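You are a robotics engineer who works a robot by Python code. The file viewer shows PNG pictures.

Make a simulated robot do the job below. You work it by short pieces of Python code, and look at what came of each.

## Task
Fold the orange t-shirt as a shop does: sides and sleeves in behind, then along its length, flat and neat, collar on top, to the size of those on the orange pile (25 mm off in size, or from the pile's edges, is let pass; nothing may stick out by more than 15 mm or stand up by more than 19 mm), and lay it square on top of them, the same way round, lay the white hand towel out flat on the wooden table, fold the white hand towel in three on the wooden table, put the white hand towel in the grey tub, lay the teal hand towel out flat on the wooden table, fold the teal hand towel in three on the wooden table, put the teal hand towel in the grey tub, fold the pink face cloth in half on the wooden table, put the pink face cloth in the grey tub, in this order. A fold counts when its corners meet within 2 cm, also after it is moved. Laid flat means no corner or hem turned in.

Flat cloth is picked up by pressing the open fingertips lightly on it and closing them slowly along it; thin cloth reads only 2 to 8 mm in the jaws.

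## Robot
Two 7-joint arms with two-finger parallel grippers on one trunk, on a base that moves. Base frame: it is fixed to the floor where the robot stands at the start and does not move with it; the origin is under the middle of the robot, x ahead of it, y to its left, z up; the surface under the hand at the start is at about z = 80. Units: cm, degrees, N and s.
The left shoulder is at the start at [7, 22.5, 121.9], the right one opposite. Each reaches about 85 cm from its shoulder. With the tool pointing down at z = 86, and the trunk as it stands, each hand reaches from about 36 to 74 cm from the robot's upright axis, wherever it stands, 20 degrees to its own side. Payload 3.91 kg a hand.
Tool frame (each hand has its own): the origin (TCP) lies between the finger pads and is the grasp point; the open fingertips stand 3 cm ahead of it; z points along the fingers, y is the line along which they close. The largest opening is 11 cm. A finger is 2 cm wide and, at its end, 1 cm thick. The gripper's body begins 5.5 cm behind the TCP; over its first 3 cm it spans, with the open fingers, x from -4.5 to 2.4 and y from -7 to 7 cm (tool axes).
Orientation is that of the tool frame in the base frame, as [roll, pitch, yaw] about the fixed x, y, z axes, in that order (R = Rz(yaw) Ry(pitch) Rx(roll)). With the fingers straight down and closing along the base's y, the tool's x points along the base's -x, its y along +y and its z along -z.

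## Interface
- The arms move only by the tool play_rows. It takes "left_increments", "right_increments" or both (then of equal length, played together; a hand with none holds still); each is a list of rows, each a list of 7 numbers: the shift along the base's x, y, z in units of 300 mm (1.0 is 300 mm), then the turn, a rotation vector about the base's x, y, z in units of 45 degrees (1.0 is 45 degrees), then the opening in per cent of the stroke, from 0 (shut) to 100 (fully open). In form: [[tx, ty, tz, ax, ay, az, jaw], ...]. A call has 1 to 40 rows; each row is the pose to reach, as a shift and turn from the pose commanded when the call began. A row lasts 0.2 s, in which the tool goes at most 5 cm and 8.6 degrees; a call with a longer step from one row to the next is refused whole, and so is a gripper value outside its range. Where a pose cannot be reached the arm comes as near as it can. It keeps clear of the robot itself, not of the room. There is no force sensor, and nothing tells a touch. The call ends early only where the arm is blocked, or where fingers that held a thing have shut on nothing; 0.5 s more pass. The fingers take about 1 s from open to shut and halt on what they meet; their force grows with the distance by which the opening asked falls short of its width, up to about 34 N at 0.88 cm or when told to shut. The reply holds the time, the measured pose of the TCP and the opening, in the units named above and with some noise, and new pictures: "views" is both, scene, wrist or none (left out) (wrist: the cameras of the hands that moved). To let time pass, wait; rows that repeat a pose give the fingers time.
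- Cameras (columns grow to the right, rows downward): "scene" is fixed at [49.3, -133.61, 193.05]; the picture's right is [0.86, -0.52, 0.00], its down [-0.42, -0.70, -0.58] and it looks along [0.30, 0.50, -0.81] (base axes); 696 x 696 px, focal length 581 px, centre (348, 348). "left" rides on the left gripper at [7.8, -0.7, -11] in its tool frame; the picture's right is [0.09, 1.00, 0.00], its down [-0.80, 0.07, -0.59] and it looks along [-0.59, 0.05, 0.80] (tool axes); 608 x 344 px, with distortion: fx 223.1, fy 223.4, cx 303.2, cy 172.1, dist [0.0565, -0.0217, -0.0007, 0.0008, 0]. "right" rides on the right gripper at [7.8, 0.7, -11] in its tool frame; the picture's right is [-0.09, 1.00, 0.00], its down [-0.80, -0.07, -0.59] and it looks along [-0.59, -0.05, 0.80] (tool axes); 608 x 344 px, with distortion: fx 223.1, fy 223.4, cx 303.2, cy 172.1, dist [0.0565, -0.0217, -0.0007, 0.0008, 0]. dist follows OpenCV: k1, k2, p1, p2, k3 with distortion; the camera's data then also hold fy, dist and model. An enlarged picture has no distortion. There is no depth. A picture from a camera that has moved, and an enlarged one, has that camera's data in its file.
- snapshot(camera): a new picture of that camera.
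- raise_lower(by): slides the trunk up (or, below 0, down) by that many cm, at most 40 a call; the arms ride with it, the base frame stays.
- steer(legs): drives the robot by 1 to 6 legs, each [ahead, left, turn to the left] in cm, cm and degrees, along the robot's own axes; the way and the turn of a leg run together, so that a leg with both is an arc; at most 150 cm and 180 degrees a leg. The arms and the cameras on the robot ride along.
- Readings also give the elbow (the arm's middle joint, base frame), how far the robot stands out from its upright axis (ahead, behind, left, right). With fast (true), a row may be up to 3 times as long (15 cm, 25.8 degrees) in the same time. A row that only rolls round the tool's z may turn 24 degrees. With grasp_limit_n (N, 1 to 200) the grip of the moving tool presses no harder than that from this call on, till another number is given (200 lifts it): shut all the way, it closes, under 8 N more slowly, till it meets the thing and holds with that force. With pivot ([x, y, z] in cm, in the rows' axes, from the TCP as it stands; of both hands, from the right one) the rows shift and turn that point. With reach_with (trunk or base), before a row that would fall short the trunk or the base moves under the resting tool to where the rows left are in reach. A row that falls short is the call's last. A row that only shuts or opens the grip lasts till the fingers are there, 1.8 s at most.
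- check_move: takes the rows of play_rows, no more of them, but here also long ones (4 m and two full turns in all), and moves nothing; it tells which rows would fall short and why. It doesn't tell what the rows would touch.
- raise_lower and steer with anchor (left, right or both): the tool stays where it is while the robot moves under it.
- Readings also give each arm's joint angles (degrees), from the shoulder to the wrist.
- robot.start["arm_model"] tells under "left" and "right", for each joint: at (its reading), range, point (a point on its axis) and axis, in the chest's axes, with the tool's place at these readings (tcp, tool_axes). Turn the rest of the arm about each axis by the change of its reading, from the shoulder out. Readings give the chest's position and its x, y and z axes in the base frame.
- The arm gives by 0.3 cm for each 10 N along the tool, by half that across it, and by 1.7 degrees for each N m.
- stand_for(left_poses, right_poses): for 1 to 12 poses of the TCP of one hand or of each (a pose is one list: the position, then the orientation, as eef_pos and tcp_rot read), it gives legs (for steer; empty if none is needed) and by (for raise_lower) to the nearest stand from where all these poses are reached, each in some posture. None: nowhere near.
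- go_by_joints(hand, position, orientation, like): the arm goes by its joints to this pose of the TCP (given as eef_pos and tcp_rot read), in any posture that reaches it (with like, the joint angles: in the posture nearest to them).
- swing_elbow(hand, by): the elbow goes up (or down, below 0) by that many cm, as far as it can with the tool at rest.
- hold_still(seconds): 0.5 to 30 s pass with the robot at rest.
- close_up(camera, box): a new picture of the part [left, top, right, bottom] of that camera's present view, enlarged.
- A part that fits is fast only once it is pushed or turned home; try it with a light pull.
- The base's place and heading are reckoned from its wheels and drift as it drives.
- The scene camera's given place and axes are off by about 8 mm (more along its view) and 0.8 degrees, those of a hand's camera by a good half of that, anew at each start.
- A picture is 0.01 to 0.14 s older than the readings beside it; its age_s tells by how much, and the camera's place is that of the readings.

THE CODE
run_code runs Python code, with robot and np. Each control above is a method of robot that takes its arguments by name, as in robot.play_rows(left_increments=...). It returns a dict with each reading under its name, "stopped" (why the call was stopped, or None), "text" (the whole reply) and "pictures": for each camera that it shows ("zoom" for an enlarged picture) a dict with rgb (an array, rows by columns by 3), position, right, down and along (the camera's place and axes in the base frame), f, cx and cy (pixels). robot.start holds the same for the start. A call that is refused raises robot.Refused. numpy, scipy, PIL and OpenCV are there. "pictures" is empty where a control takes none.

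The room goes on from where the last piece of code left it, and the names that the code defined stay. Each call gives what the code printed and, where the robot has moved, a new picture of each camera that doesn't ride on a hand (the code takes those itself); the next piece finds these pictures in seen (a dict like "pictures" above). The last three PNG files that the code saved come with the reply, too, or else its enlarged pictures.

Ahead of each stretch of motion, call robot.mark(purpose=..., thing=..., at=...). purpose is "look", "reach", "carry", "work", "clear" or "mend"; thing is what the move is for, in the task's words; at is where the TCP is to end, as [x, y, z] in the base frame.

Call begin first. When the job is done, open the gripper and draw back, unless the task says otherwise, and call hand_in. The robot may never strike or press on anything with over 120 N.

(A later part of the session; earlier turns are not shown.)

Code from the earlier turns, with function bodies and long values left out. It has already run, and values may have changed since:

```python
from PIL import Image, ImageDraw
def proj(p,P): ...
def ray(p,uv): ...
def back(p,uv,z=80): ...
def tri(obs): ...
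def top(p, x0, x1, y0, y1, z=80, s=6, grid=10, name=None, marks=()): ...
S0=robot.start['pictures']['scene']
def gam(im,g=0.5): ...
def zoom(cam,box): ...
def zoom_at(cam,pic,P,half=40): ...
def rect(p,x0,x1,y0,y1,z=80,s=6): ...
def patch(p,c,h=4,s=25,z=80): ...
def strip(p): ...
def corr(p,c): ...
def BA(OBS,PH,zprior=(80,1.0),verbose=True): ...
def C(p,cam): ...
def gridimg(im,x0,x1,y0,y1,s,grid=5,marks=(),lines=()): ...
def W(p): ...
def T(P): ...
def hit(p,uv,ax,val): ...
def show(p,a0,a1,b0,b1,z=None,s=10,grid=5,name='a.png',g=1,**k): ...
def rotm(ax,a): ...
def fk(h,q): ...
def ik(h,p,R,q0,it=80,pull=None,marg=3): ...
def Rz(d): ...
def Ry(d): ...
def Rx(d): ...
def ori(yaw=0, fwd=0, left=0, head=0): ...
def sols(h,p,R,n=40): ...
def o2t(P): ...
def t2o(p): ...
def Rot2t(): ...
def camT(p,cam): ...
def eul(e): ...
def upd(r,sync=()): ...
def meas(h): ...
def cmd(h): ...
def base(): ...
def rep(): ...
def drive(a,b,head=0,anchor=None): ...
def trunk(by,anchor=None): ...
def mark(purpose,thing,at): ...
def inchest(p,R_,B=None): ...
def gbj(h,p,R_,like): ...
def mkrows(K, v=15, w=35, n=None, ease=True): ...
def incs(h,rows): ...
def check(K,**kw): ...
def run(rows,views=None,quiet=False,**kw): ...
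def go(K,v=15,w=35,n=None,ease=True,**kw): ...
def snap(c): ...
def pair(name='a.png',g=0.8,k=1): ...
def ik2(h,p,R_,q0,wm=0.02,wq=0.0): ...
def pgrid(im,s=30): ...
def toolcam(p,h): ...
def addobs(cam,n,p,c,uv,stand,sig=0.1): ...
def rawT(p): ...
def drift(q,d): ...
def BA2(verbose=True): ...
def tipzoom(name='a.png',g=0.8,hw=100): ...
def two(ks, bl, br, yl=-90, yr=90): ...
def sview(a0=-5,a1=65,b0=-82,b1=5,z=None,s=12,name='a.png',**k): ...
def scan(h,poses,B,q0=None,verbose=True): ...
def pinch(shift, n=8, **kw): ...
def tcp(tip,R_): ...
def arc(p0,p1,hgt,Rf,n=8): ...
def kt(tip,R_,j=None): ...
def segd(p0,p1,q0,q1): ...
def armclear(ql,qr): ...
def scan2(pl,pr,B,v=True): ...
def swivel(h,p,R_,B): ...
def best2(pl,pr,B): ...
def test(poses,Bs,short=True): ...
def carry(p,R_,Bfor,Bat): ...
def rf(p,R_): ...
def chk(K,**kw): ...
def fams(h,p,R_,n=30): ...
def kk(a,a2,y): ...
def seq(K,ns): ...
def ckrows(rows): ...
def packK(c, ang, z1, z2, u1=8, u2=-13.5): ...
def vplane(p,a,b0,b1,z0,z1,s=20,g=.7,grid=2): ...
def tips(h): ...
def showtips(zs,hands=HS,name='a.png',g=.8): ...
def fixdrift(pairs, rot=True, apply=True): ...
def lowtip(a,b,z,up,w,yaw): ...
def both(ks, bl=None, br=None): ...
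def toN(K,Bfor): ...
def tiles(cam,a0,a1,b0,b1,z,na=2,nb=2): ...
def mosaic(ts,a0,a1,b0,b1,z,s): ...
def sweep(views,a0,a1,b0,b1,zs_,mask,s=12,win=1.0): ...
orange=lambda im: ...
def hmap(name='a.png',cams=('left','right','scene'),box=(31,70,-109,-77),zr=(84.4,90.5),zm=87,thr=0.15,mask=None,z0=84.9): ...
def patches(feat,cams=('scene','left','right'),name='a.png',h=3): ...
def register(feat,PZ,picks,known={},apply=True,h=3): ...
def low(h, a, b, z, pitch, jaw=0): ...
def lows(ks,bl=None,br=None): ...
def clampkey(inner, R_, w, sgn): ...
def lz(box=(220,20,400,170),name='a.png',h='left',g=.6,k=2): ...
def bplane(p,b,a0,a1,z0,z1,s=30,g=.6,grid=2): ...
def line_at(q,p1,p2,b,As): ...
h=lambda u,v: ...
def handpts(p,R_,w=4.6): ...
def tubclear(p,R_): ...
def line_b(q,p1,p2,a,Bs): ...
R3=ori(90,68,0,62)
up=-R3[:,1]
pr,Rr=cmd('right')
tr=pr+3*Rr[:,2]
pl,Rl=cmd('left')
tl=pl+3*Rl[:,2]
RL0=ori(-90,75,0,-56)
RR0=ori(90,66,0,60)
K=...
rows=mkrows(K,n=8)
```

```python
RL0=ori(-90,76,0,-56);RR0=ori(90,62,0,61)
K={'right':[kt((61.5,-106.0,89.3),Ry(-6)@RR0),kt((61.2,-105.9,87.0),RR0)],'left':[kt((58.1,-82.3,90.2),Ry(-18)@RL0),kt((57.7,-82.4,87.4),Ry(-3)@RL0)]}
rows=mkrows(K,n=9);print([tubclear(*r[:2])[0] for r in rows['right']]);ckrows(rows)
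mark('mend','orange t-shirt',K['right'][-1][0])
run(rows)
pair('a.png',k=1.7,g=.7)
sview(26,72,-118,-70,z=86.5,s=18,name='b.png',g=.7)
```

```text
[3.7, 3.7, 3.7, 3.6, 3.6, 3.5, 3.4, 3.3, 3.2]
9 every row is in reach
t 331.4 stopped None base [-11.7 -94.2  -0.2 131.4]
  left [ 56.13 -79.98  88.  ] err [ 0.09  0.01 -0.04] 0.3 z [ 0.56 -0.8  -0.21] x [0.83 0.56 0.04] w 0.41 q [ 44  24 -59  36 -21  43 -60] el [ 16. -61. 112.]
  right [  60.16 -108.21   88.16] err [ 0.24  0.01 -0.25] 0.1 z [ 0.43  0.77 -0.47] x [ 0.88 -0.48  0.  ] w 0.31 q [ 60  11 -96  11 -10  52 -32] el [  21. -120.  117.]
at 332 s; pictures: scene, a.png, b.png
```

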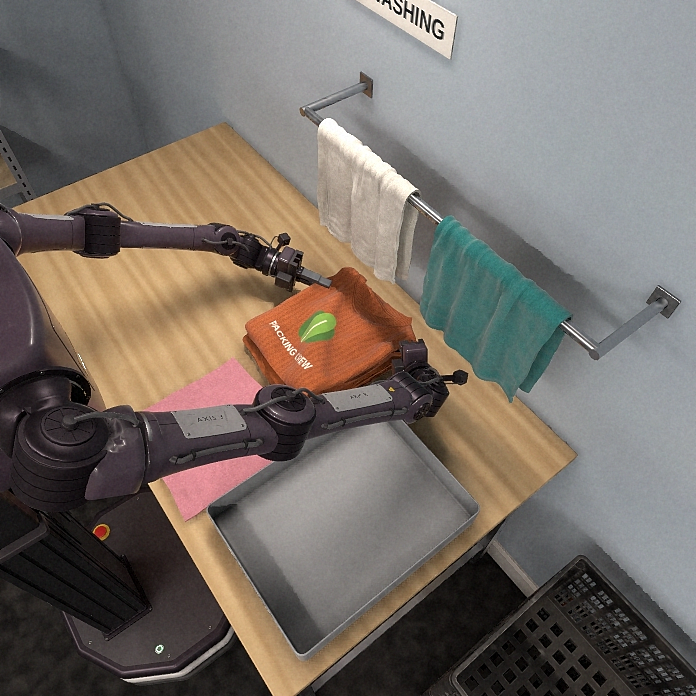

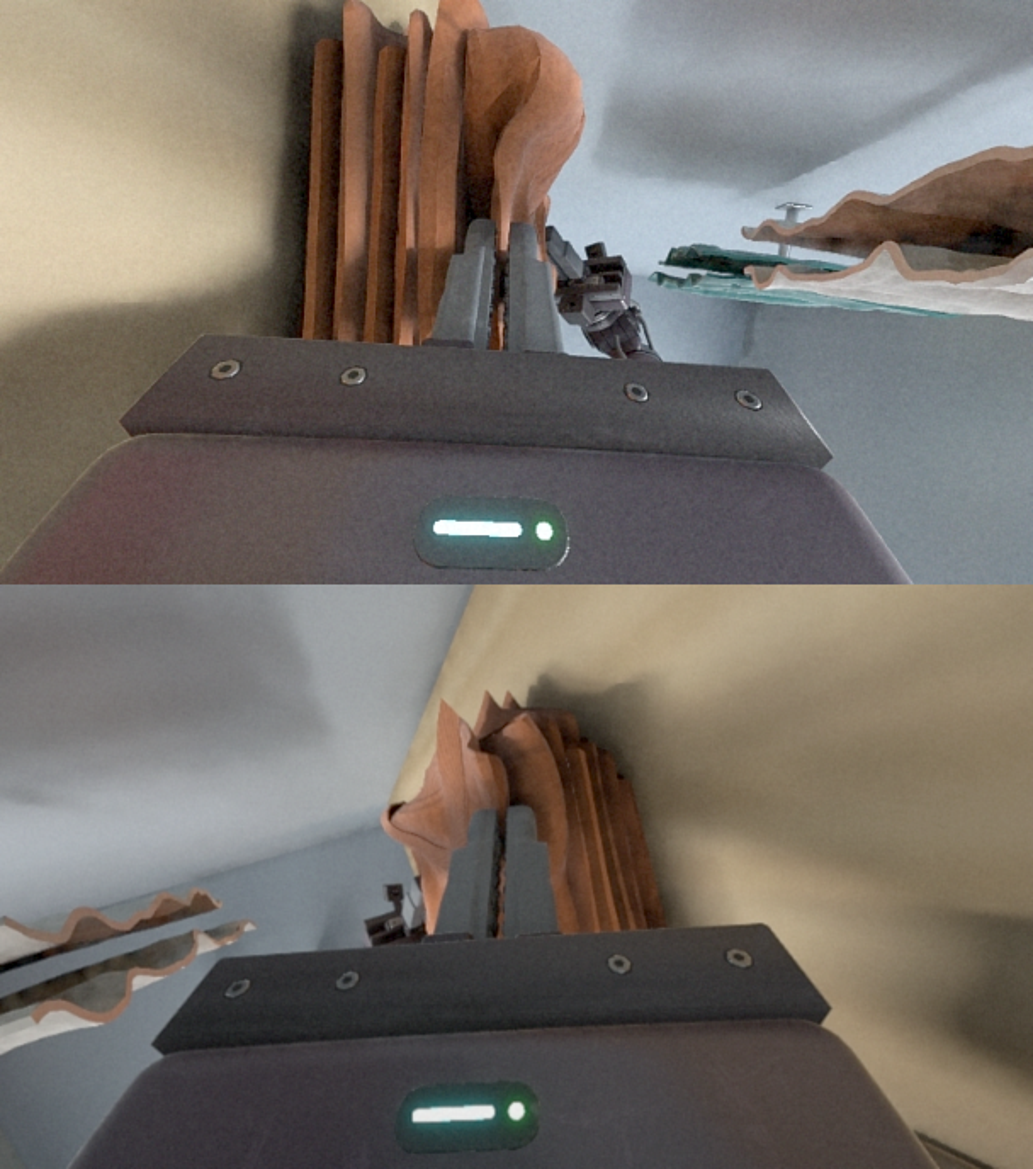

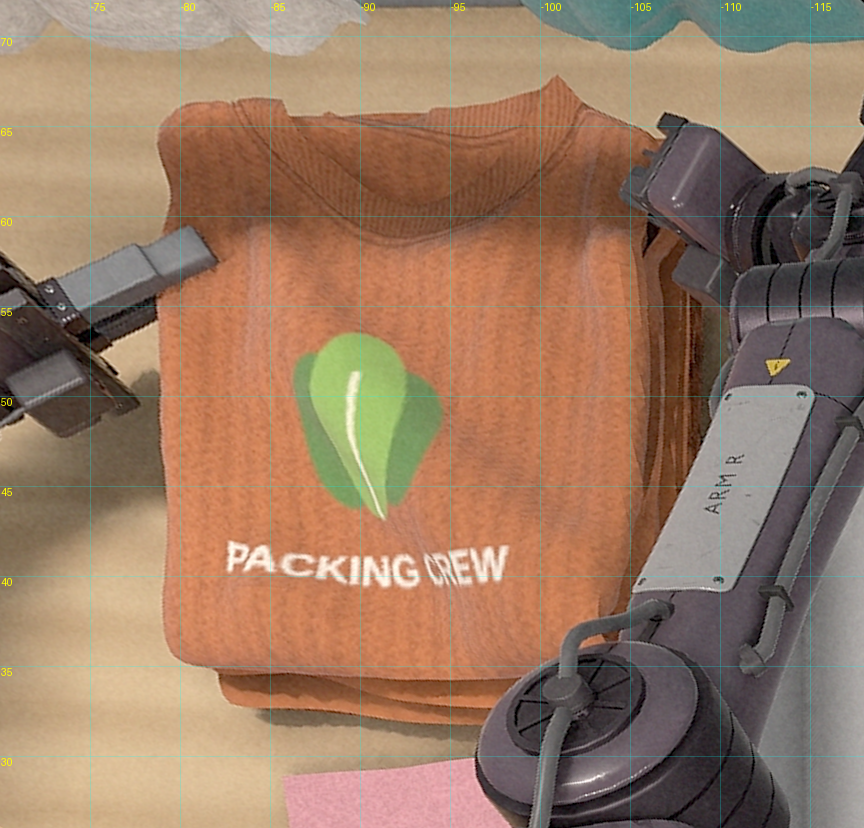

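```python
ql=lz((200,0,440,136),h='left',k=2,g=.6)
q=camT(S0,'scene');c=proj(q,[[62,-88,87]])[0]
z1=zoom('scene',[c[0]-38,c[1]-38,c[0]+38,c[1]+38]);Image.fromarray(gam(z1['rgb'],.6)).save('b.png')
qr=lz((200,50,360,140),h='right',k=2,g=.6,name='c.png')
```

```text
at 336 s; pictures: a.png, b.png, c.png
```

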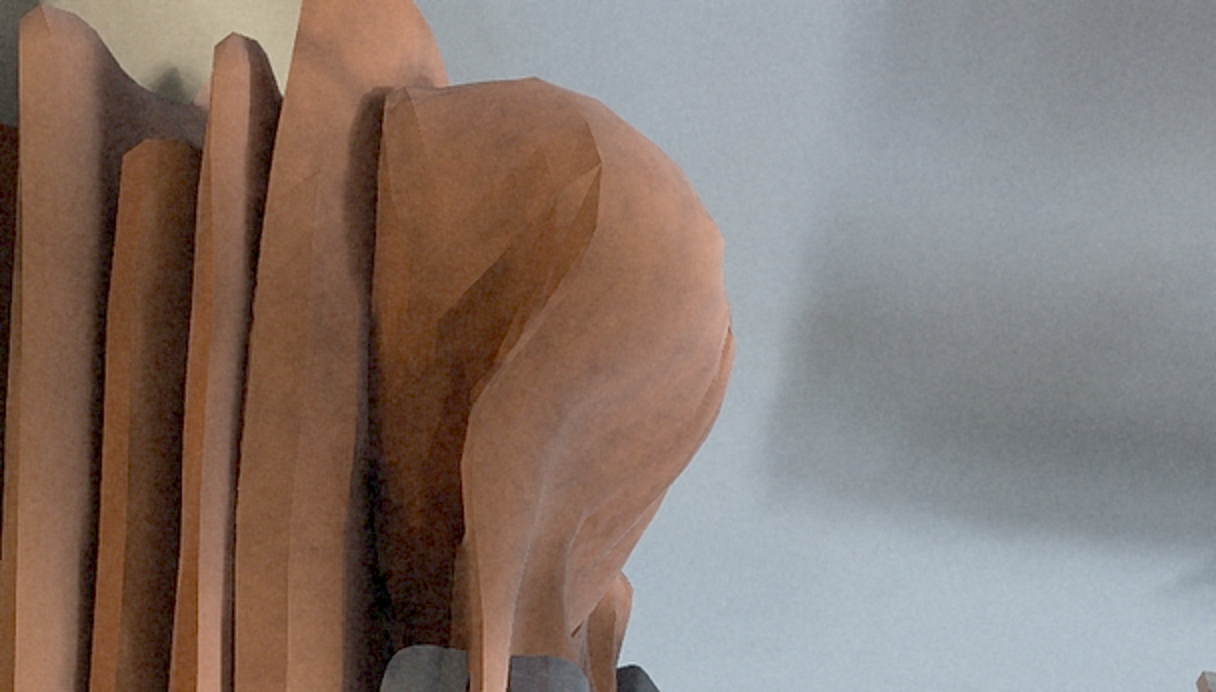

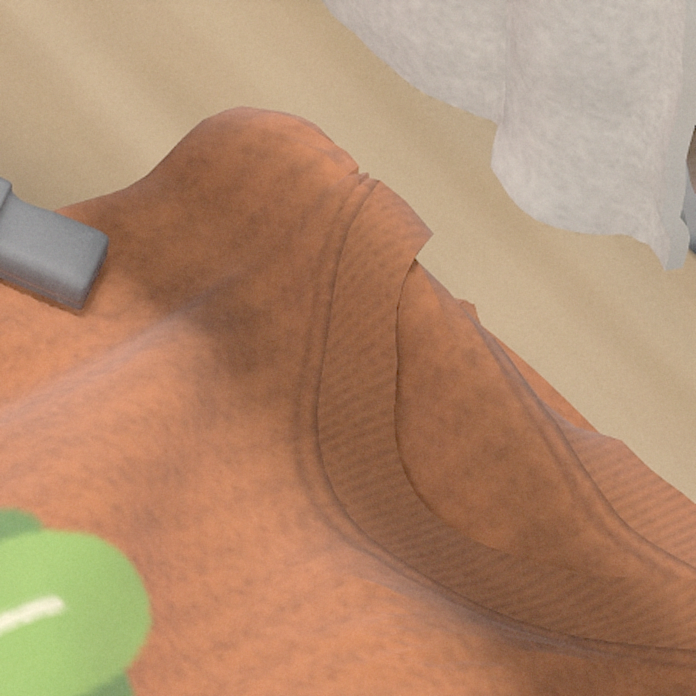

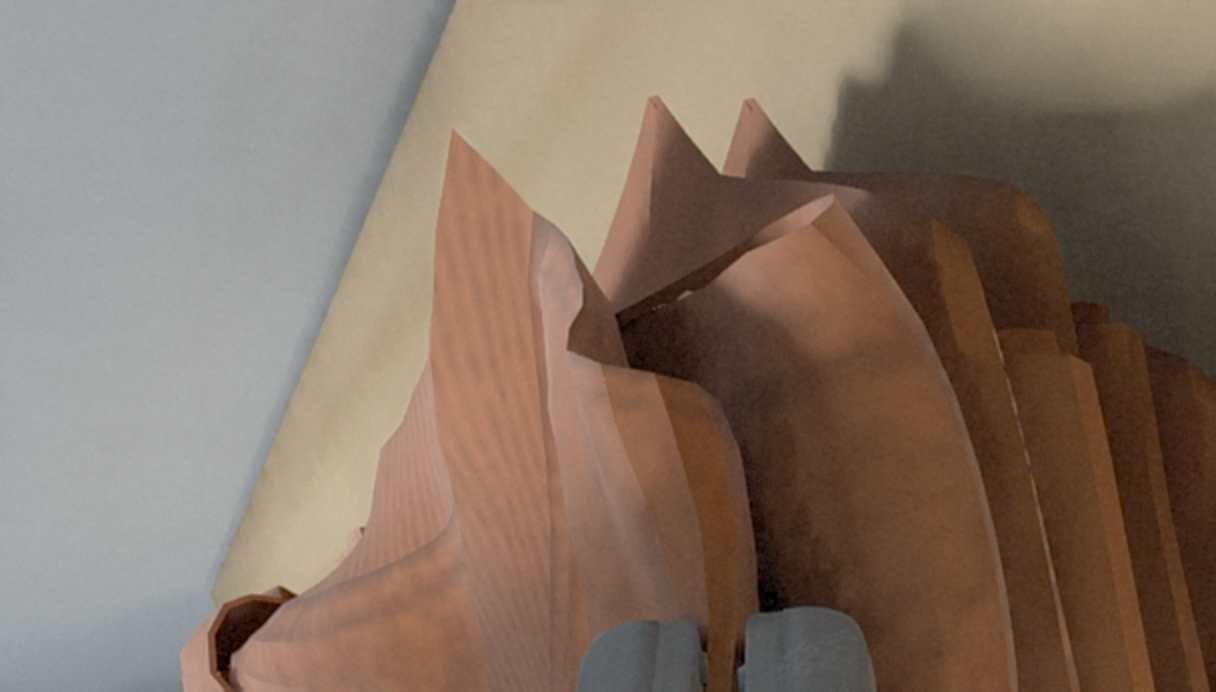

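```python
print(ql['position'])
for uv in[(495,640),(468,440),(530,320),(600,165),(540,80),(390,95),(725,250),(380,300)]:
    print(uv,[hit(ql,h(*uv),1,b).round(1) for b in(-80,-82,-85)])
qs=camT(z1,'scene')
for uv in[(245,108),(205,120),(150,175),(355,172),(430,235)]:
    print(uv,[back(qs,uv,z).round(1) for z in(88,89,90)])
```

```text
[ 56.32458108 -67.05483892  90.34527544]
(495, 640) [array([ 58.4, -80. ,  87.8]), array([ 58.8, -82. ,  87.4]), array([ 59.3, -85. ,  86.8])]
(468, 440) [array([ 60.6, -80. ,  87.1]), array([ 61.3, -82. ,  86.6]), array([ 62.3, -85. ,  85.9])]
(530, 320) [array([ 62.1, -80. ,  87.6]), array([ 62.9, -82. ,  87.2]), array([ 64.3, -85. ,  86.6])]
(600, 165) [array([ 63.8, -80. ,  88.1]), array([ 65. , -82. ,  87.8]), array([ 66.8, -85. ,  87.3])]
(540, 80) [array([ 64.7, -80. ,  87.3]), array([ 66. , -82. ,  86.8]), array([ 68. , -85. ,  86.1])]
(390, 95) [array([ 64.5, -80. ,  85.6]), array([ 65.7, -82. ,  84.9]), array([ 67.6, -85. ,  83.8])]
(725, 250) [array([ 63. , -80. ,  89.7]), array([ 64.1, -82. ,  89.6]), array([ 65.6, -85. ,  89.4])]
(380, 300) [array([ 62.1, -80. ,  85.9]), array([ 63. , -82. ,  85.2]), array([ 64.4, -85. ,  84.1])]
(245, 108) [array([ 64.3, -80.2,  88. ]), array([ 63.8, -80.9,  89. ]), array([ 63.2, -81.7,  90. ])]
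(205, 120) [array([ 63.2, -79.9,  88. ]), array([ 62.7, -80.6,  89. ]), array([ 62.1, -81.4,  90. ])]
(150, 175) [array([ 60.9, -80.6,  88. ]), array([ 60.4, -81.3,  89. ]), array([ 59.8, -82.1,  90. ])]
(355, 172) [array([ 65.3, -83.7,  88. ]), array([ 64.7, -84.5,  89. ]), array([ 64.2, -85.2,  90. ])]
(430, 235) [array([ 65.5, -86.7,  88. ]), array([ 65. , -87.4,  89. ]), array([ 64.4, -88. ,  90. ])]
at 336 s; pictures: none, as the robot has not moved
```

```python
pl,Rl=cmd('left');tl=pl+3*Rl[:,2];inner=tl-Rl[:,1]*0.2;print(inner)
RL1=ori(-90,78,0,-52)
K={'left':[clampkey(inner+[0,0,0.6],Rl,3.0,1),clampkey(inner+[2.2,-0.3,2.0],Ry(-8)@RL1,3.0,1),clampkey(inner+[4.8,-0.6,3.0],Ry(-8)@RL1,3.0,1)]}
rows=seq(K,[3,3,3]);ckrows(rows);print([tubclear(*r[:2])[1] for r in rows['left']])
mark('mend','orange t-shirt',K['left'][-1][0])
run(rows)
ql=lz((130,0,490,204),h='left',k=2,g=.6)
sview(26,72,-118,-70,z=86.5,s=18,name='b.png',g=.7)
```

```text
[ 57.68313715 -82.35988753  87.20479079]
9 every row is in reach
[92.9, 93.6, 94.2, 94.5, 94.9, 95.2, 96.0, 99.6, 99.9]
t 342.1 stopped None base [-11.7 -94.2  -0.2 131.4]
  left [ 60.67 -80.89  91.91] err [ 0.08  0.01 -0.14] 0.4 z [ 0.62 -0.77 -0.13] x [0.78 0.61 0.11] w 2.99 q [ 49  19 -58  28 -17  44 -60] el [ 18. -63. 113.]
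  right [  60.18 -108.24   88.14] err [ 0.27 -0.02 -0.27] 0.1 z [ 0.43  0.77 -0.47] x [ 0.88 -0.48  0.  ] w 0.31 q [ 60  11 -96  11 -10  52 -32] el [  21. -120.  117.]
at 342 s; pictures: scene, a.png, b.png
```

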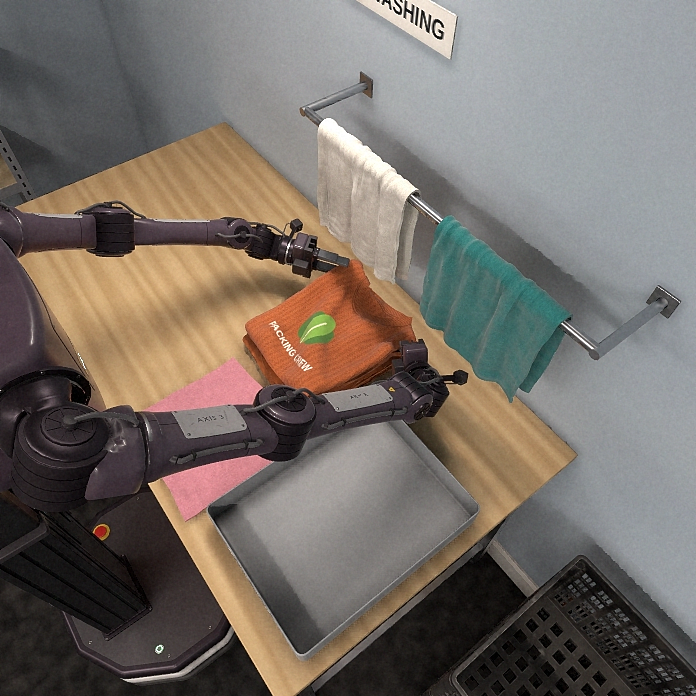

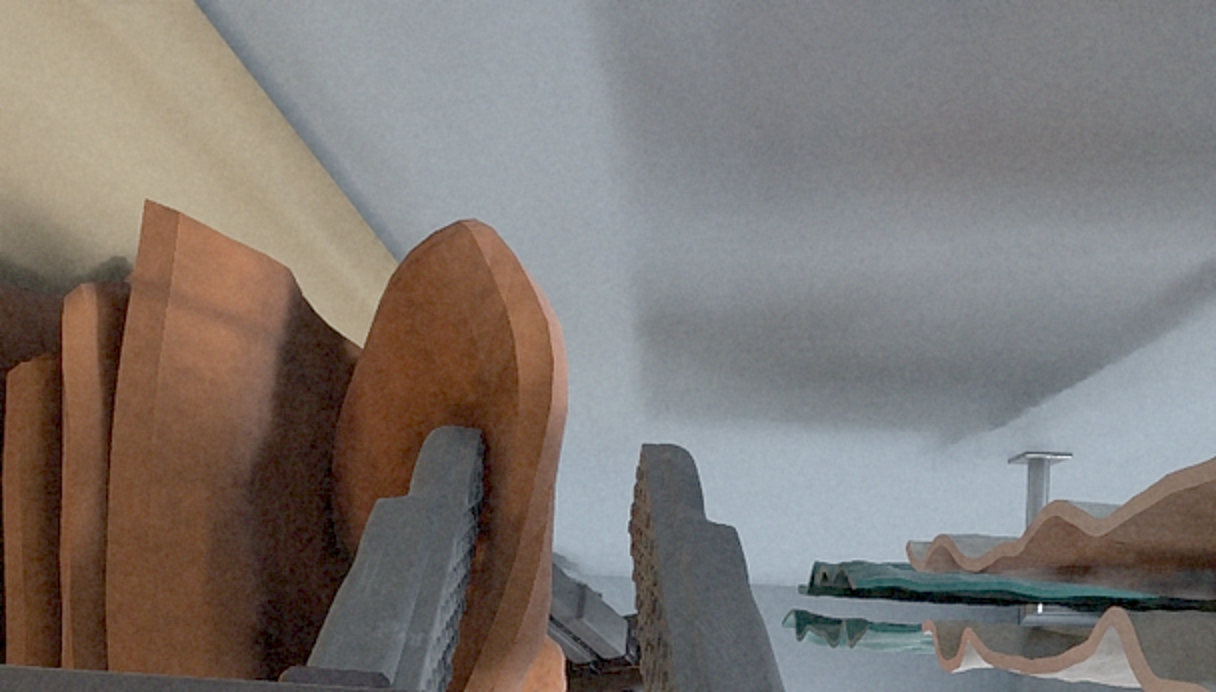

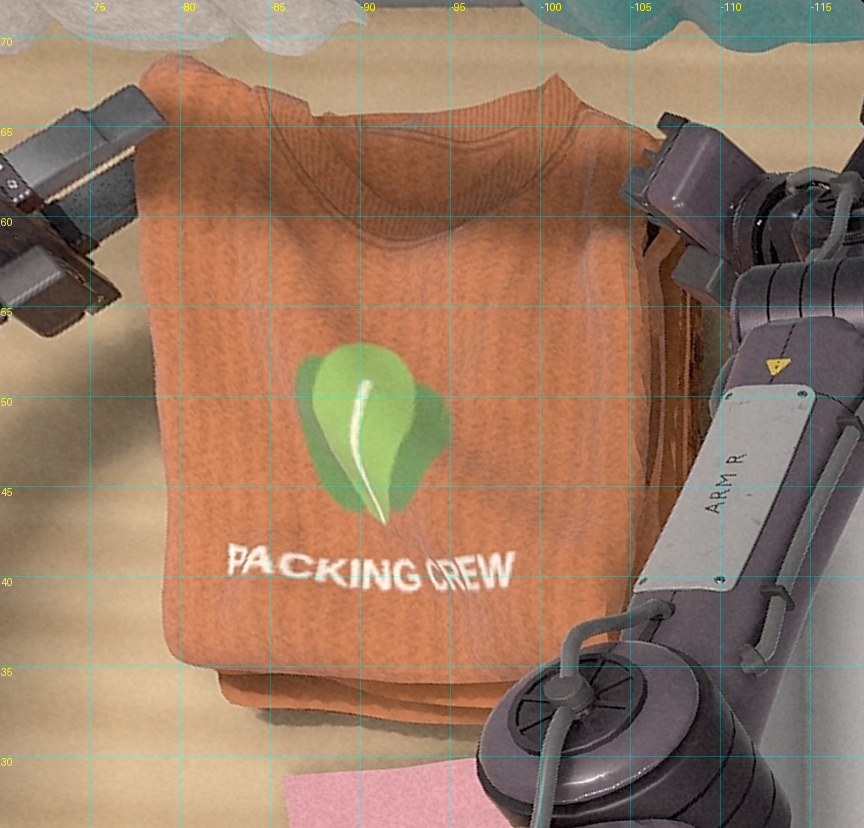

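```python
pl,Rl=cmd('left')
pinch({'left':Rl[:,2]*0.3-Rl[:,1]*0.5},n=4,quiet=True)
pl,Rl=cmd('left');tl=pl+3*Rl[:,2];pr,Rr=cmd('right');tr=pr+3*Rr[:,2];print(tl,tr)
K={'left':[kt((tl[0]-1.2,tl[1]+0.6,94.0),Ry(-8)@Rl)],'right':[kt(tr+[-0.2,0,3.0],Ry(-5)@Rr)]}
rows=mkrows(K,n=6);ckrows(rows);print([tubclear(*r[:2])[1] for r in rows['left']])
run(rows)
pair('a.png',k=1.7,g=.7)
sview(26,72,-118,-70,z=86.5,s=18,name='b.png',g=.7)
qr=lz((200,50,360,140),h='right',k=2,g=.6,name='c.png')
```

```text
[ 62.66134767 -83.35496143  91.15461058] [  61.2 -105.9   87. ]
6 every row is in reach
[99.5, 100.0, 97.4, 97.9, 98.4, 98.6]
t 346.9 stopped None base [-11.7 -94.2  -0.2 131.4]
  left [ 59.63 -80.44  94.  ] err [ 0.07  0.   -0.1 ] 0.1 z [ 0.64 -0.77 -0.03] x [0.76 0.62 0.22] w 0.41 q [ 44  24 -55  38 -13  44 -64] el [ 16. -61. 112.]
  right [  59.58 -108.26   91.2 ] err [-0.01 -0.04 -0.09] 0.2 z [ 0.47  0.77 -0.43] x [ 0.87 -0.49  0.07] w 0.31 q [ 61  26 -91  38 -10  40 -36] el [  20. -128.  118.]
at 347 s; pictures: scene, a.png, b.png, c.png
```

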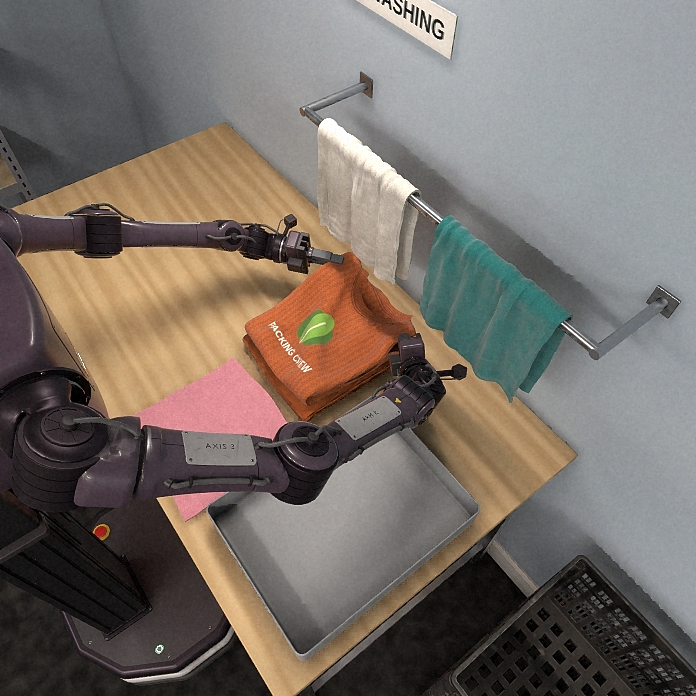

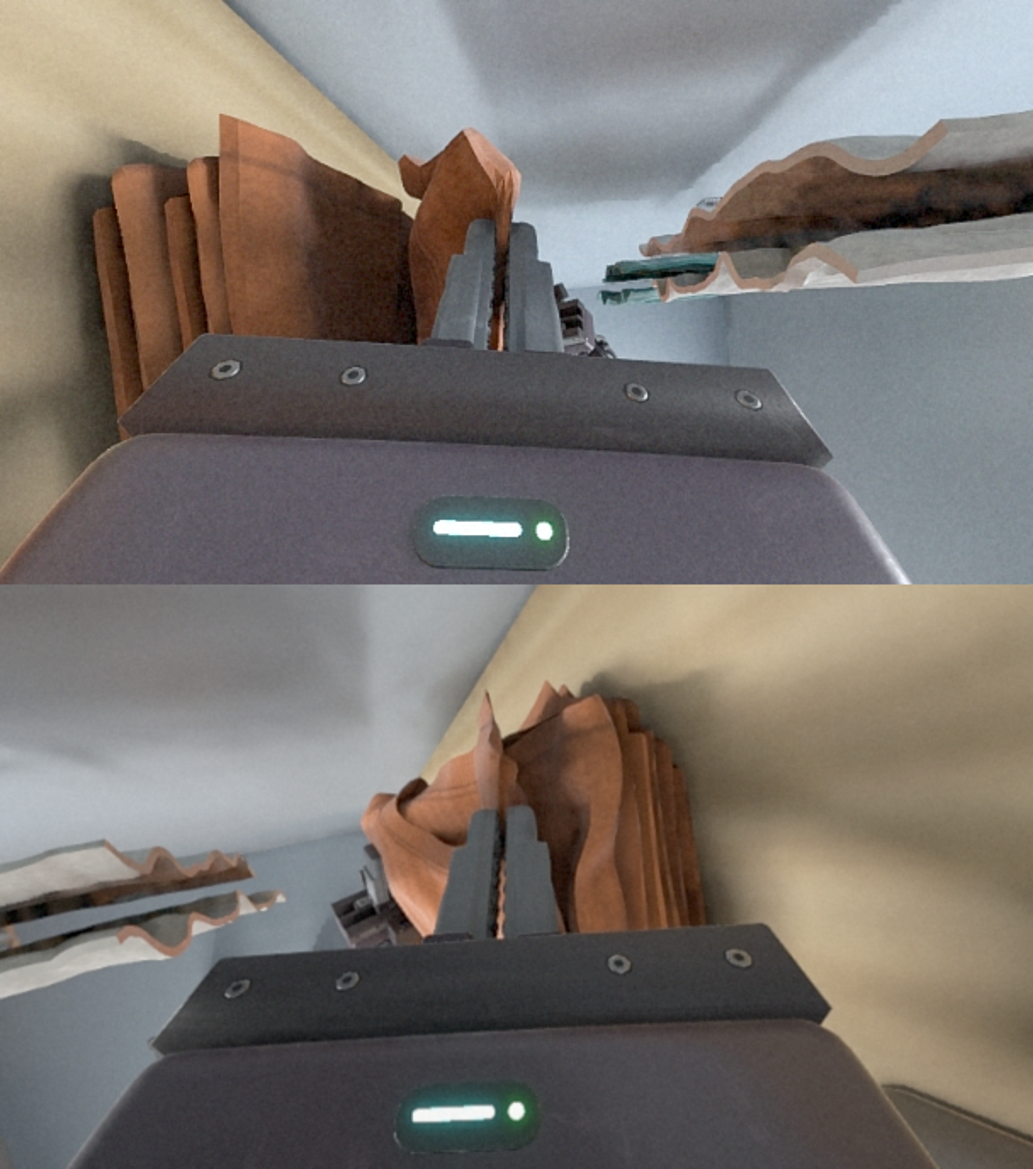

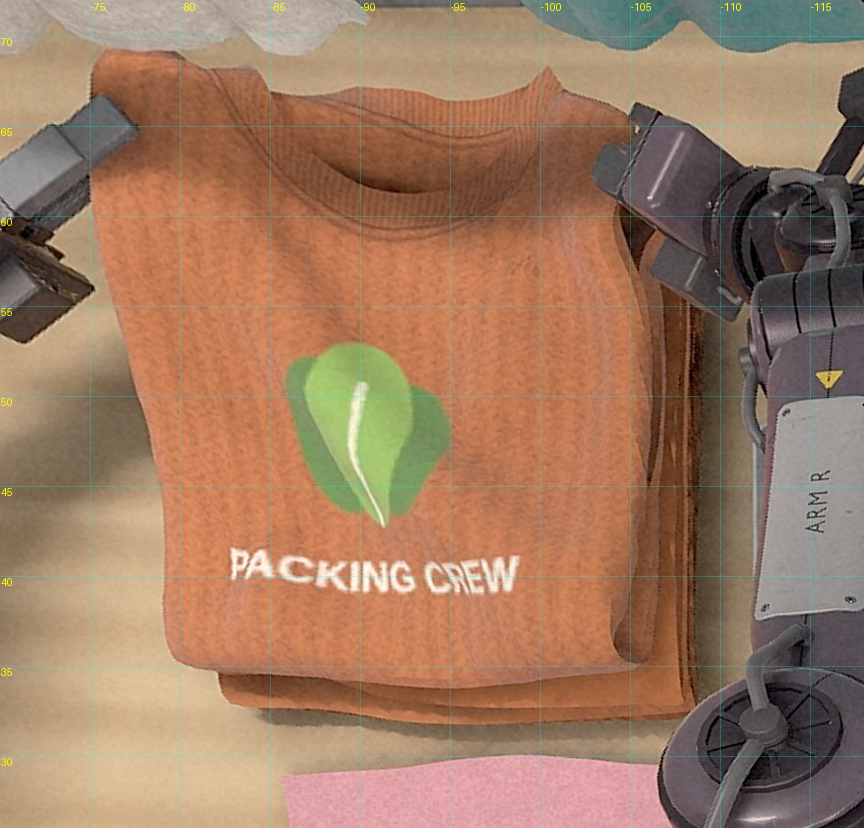

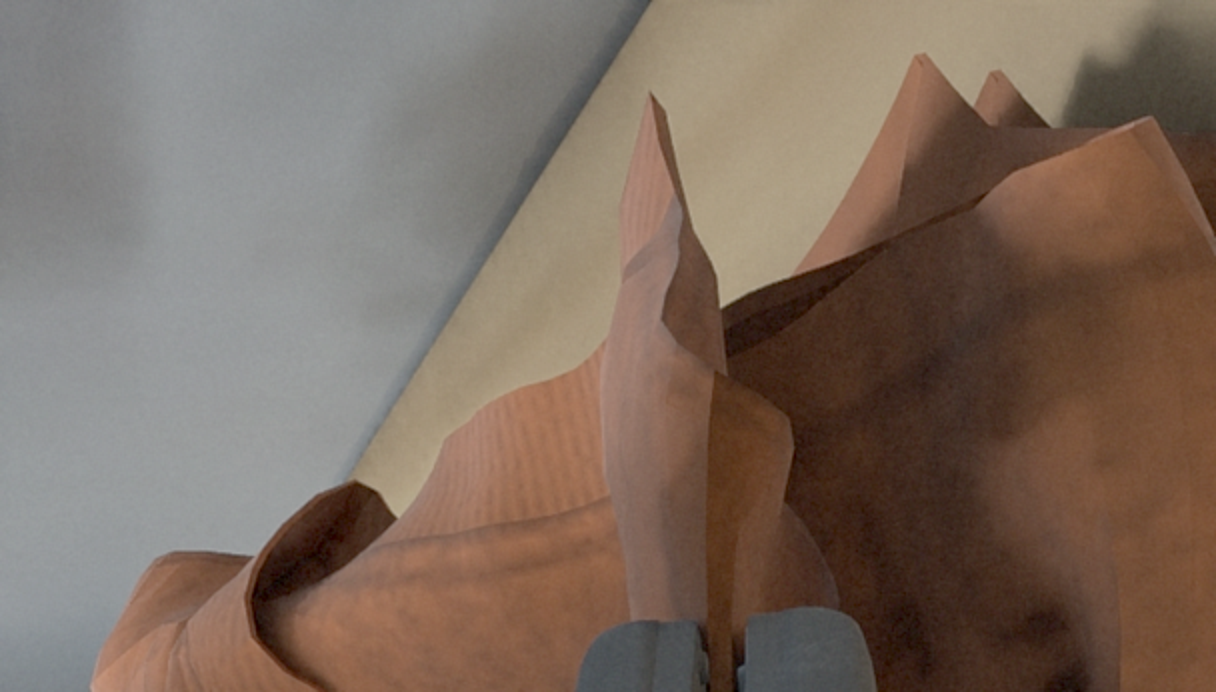

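```python
RL1=ori(-90,78,0,-52);RR0=ori(90,62,0,60)
K={'right':[kt((61.6,-106.0,89.6),Ry(-7)@RR0),kt((61.6,-106.0,88.4),Ry(-4)@RR0),kt((61.4,-106.0,87.0),RR0)],
   'left':[kt((62.7,-82.2,91.6),Ry(-22)@RL1),kt((62.7,-82.1,89.3),Ry(-18)@RL1),kt((61.8,-82.2,87.0),Ry(-6)@RL1)]}
rows=mkrows(K,n=10);print([tubclear(*r[:2])[0] for r in rows['right']]);ckrows(rows)
mark('mend','orange t-shirt',K['left'][-1][0])
run(rows)
pair('a.png',k=1.7,g=.7)
sview(26,72,-118,-70,z=86.5,s=18,name='b.png',g=.7)
qr=lz((200,50,360,140),h='right',k=2,g=.6,name='c.png')
```

```text
[3.2, 3.5, 3.6, 3.6, 3.6, 3.5, 3.5, 3.4, 3.3, 3.3]
10 left hand would fall short: row 3, 4, 5, 6, 7, 8, 9, 10 (row 3: the arm is stretched; short by 0.6 cm and 1.0 degrees; the last pose is in reach with the trunk moved by -15.0 cm; with reach_with the robot looks for a place from which the rows are in reach)
!! clock: 348.1
left_eef_pos: [97.72, -47.36, 92.2]
left_tcp_rot: [89.3, -15.6, 46.7]
left_grip_width: 0.41
left_joint angles: [51.6, 10.2, -60.8, 9.5, -6.3, 59.9, -63.6]
left_elbow: [55.1, -40.2, 113.6]
left hand out of reach, approached as far as the arm can: row 3 (row 3: the arm is stretched; short by 0.6 cm and 1.0 degrees)
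right_eef_pos: [100.27, -75.49, 90.82]
right_tcp_rot: [-114.7, -5.7, -23.2]
right_grip_width: 0.31
right_joint angles: [60.6, 24.8, -90.2, 35.2, -8.7, 39.8, -36.7]
right_elbow: [62.5, -99.1, 117.6]
left joints allow a turn about the tool's z of: [120.0, -240.0]
right joints allow a turn about the tool's z of: [240.0, -190.0]
trunk travel left (down, up): [-80.9, 13.1]
robot x, y, heading: [27.33, -69.88, 6.6]
stands out: [75.0, 26.0, 35.0, 39.0]
chest position: [28.0, -69.7, 131.39]
chest axes: [[0.9931, 0.1175, -0.0051], [-0.1175, 0.9931, 0.0], [0.0051, 0.0006, 1.0]]
t 348.1 stopped None base [-11.7 -94.2  -0.2 131.4]
  left [ 60.88 -80.07  92.2 ] err [0. 0. 0.] 0.0 z [ 0.64 -0.77  0.01] x [0.74 0.62 0.27] w 0.41 q [ 52  10 -61  10  -6  60 -64] el [ 19. -68. 114.]
  right [  60.1  -108.3    90.82] err [0. 0. 0.] 0.0 z [ 0.49  0.77 -0.42] x [ 0.86 -0.5   0.1 ] w 0.31 q [ 61  25 -90  35  -9  40 -37] el [  20. -127.  118.]
at 348 s; pictures: scene, a.png, b.png, c.png
```

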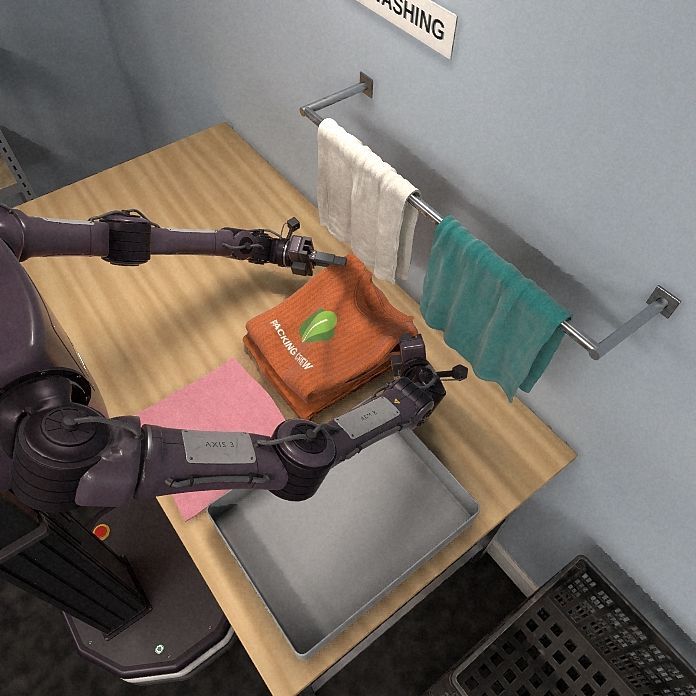

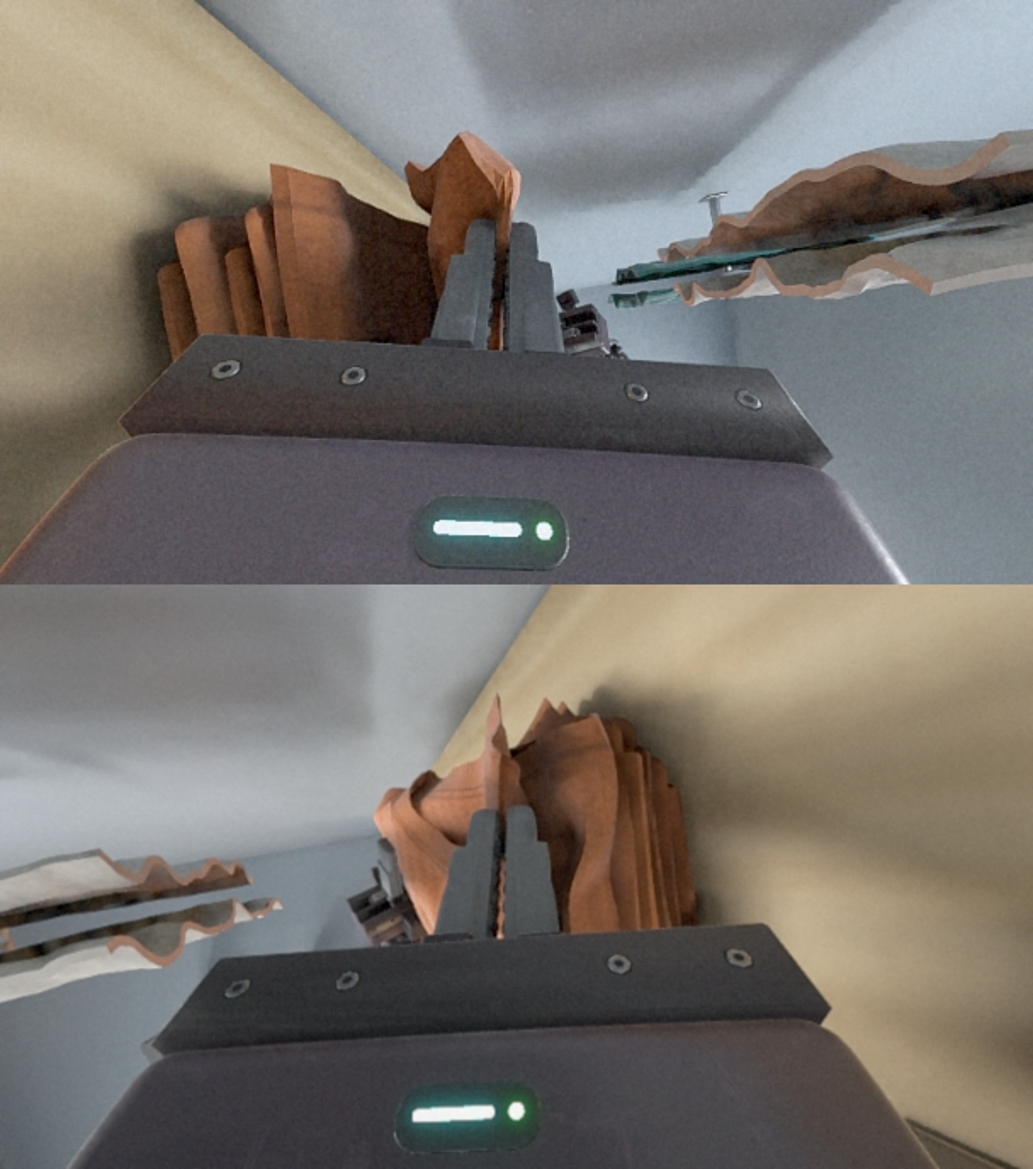

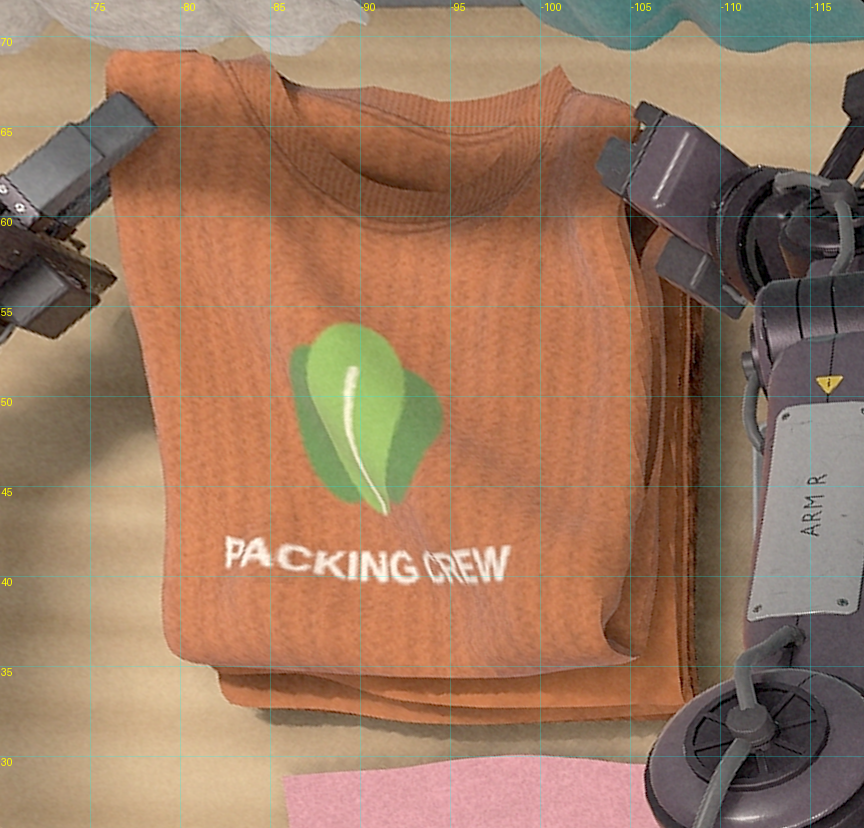

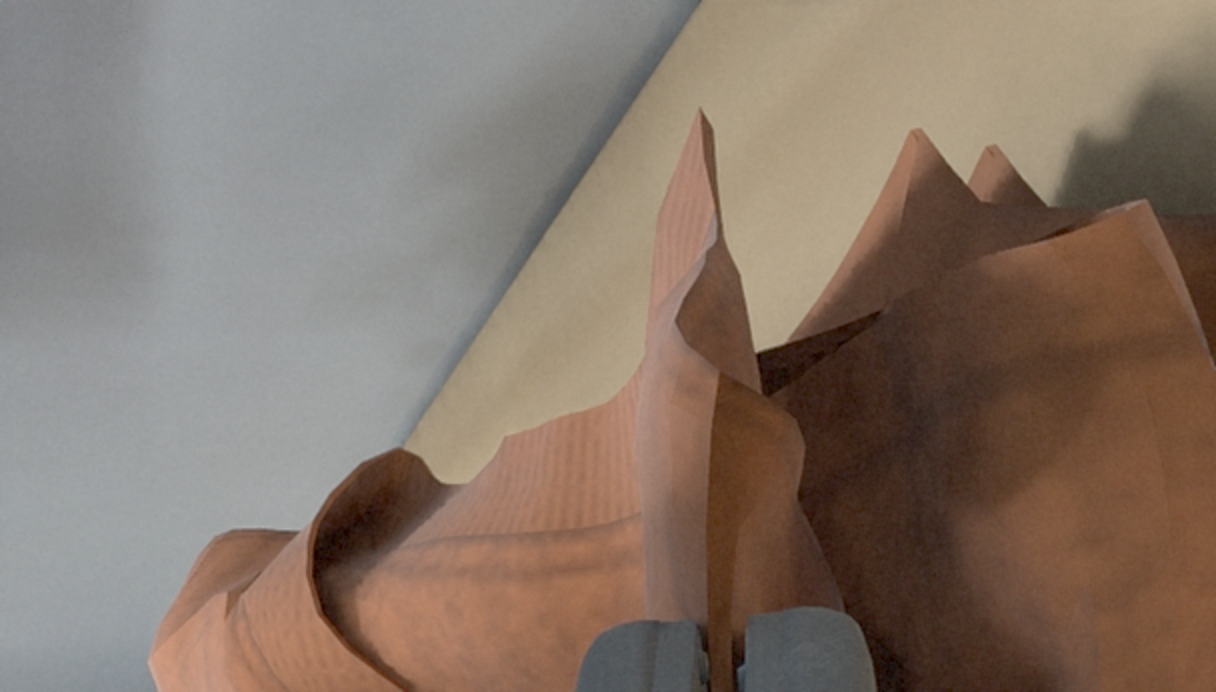

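```python
def gor(rows,**kw):
    if ckrows(rows): return run(rows,**kw)
    print('NOT RUN')
trunk(-9,anchor='both')
K={'right':[kt((61.6,-106.0,88.4),Ry(-4)@RR0),kt((61.3,-106.0,87.0),RR0)],
   'left':[kt((62.7,-82.1,89.3),Ry(-18)@RL1),kt((61.9,-82.2,87.0),Ry(-6)@RL1)]}
gor(mkrows(K,n=7))
pair('a.png',k=1.7,g=.7)
sview(26,72,-118,-70,z=86.5,s=18,name='b.png',g=.7)
qr=lz((200,50,360,140),h='right',k=2,g=.6,name='c.png')
```

```text
t 350.4 stopped None base [-11.7 -94.2  -0.2 122.4]
  left [ 60.55 -80.    92.42] err [0. 0. 0.] 0.0 z [ 0.64 -0.77  0.01] x [0.74 0.62 0.27] w 0.41 q [ 44  30 -50  52 -15  37 -64] el [ 15. -58. 104.]
  right [  60.01 -108.34   90.9 ] err [0. 0. 0.] 0.0 z [ 0.49  0.77 -0.42] x [ 0.86 -0.5   0.1 ] w 0.31 q [ 68  37 -87  56 -16  31 -34] el [  19. -133.  113.]
7 every row is in reach
t 352.6 stopped None base [-11.7 -94.2  -0.2 122.4]
  left [ 60.08 -79.92  87.39] err [ 0.04 -0.03 -0.04] 0.2 z [ 0.62 -0.77 -0.14] x [0.79 0.61 0.08] w 0.41 q [ 46  28 -52  46 -22  35 -58] el [ 16. -59. 104.]
  right [  60.03 -108.33   88.34] err [ 0.05 -0.04 -0.07] 0.2 z [ 0.44  0.76 -0.47] x [ 0.86 -0.5  -0.  ] w 0.31 q [ 68  33 -89  49 -20  34 -32] el [  20. -131.  112.]
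at 353 s; pictures: scene, a.png, b.png, c.png
```

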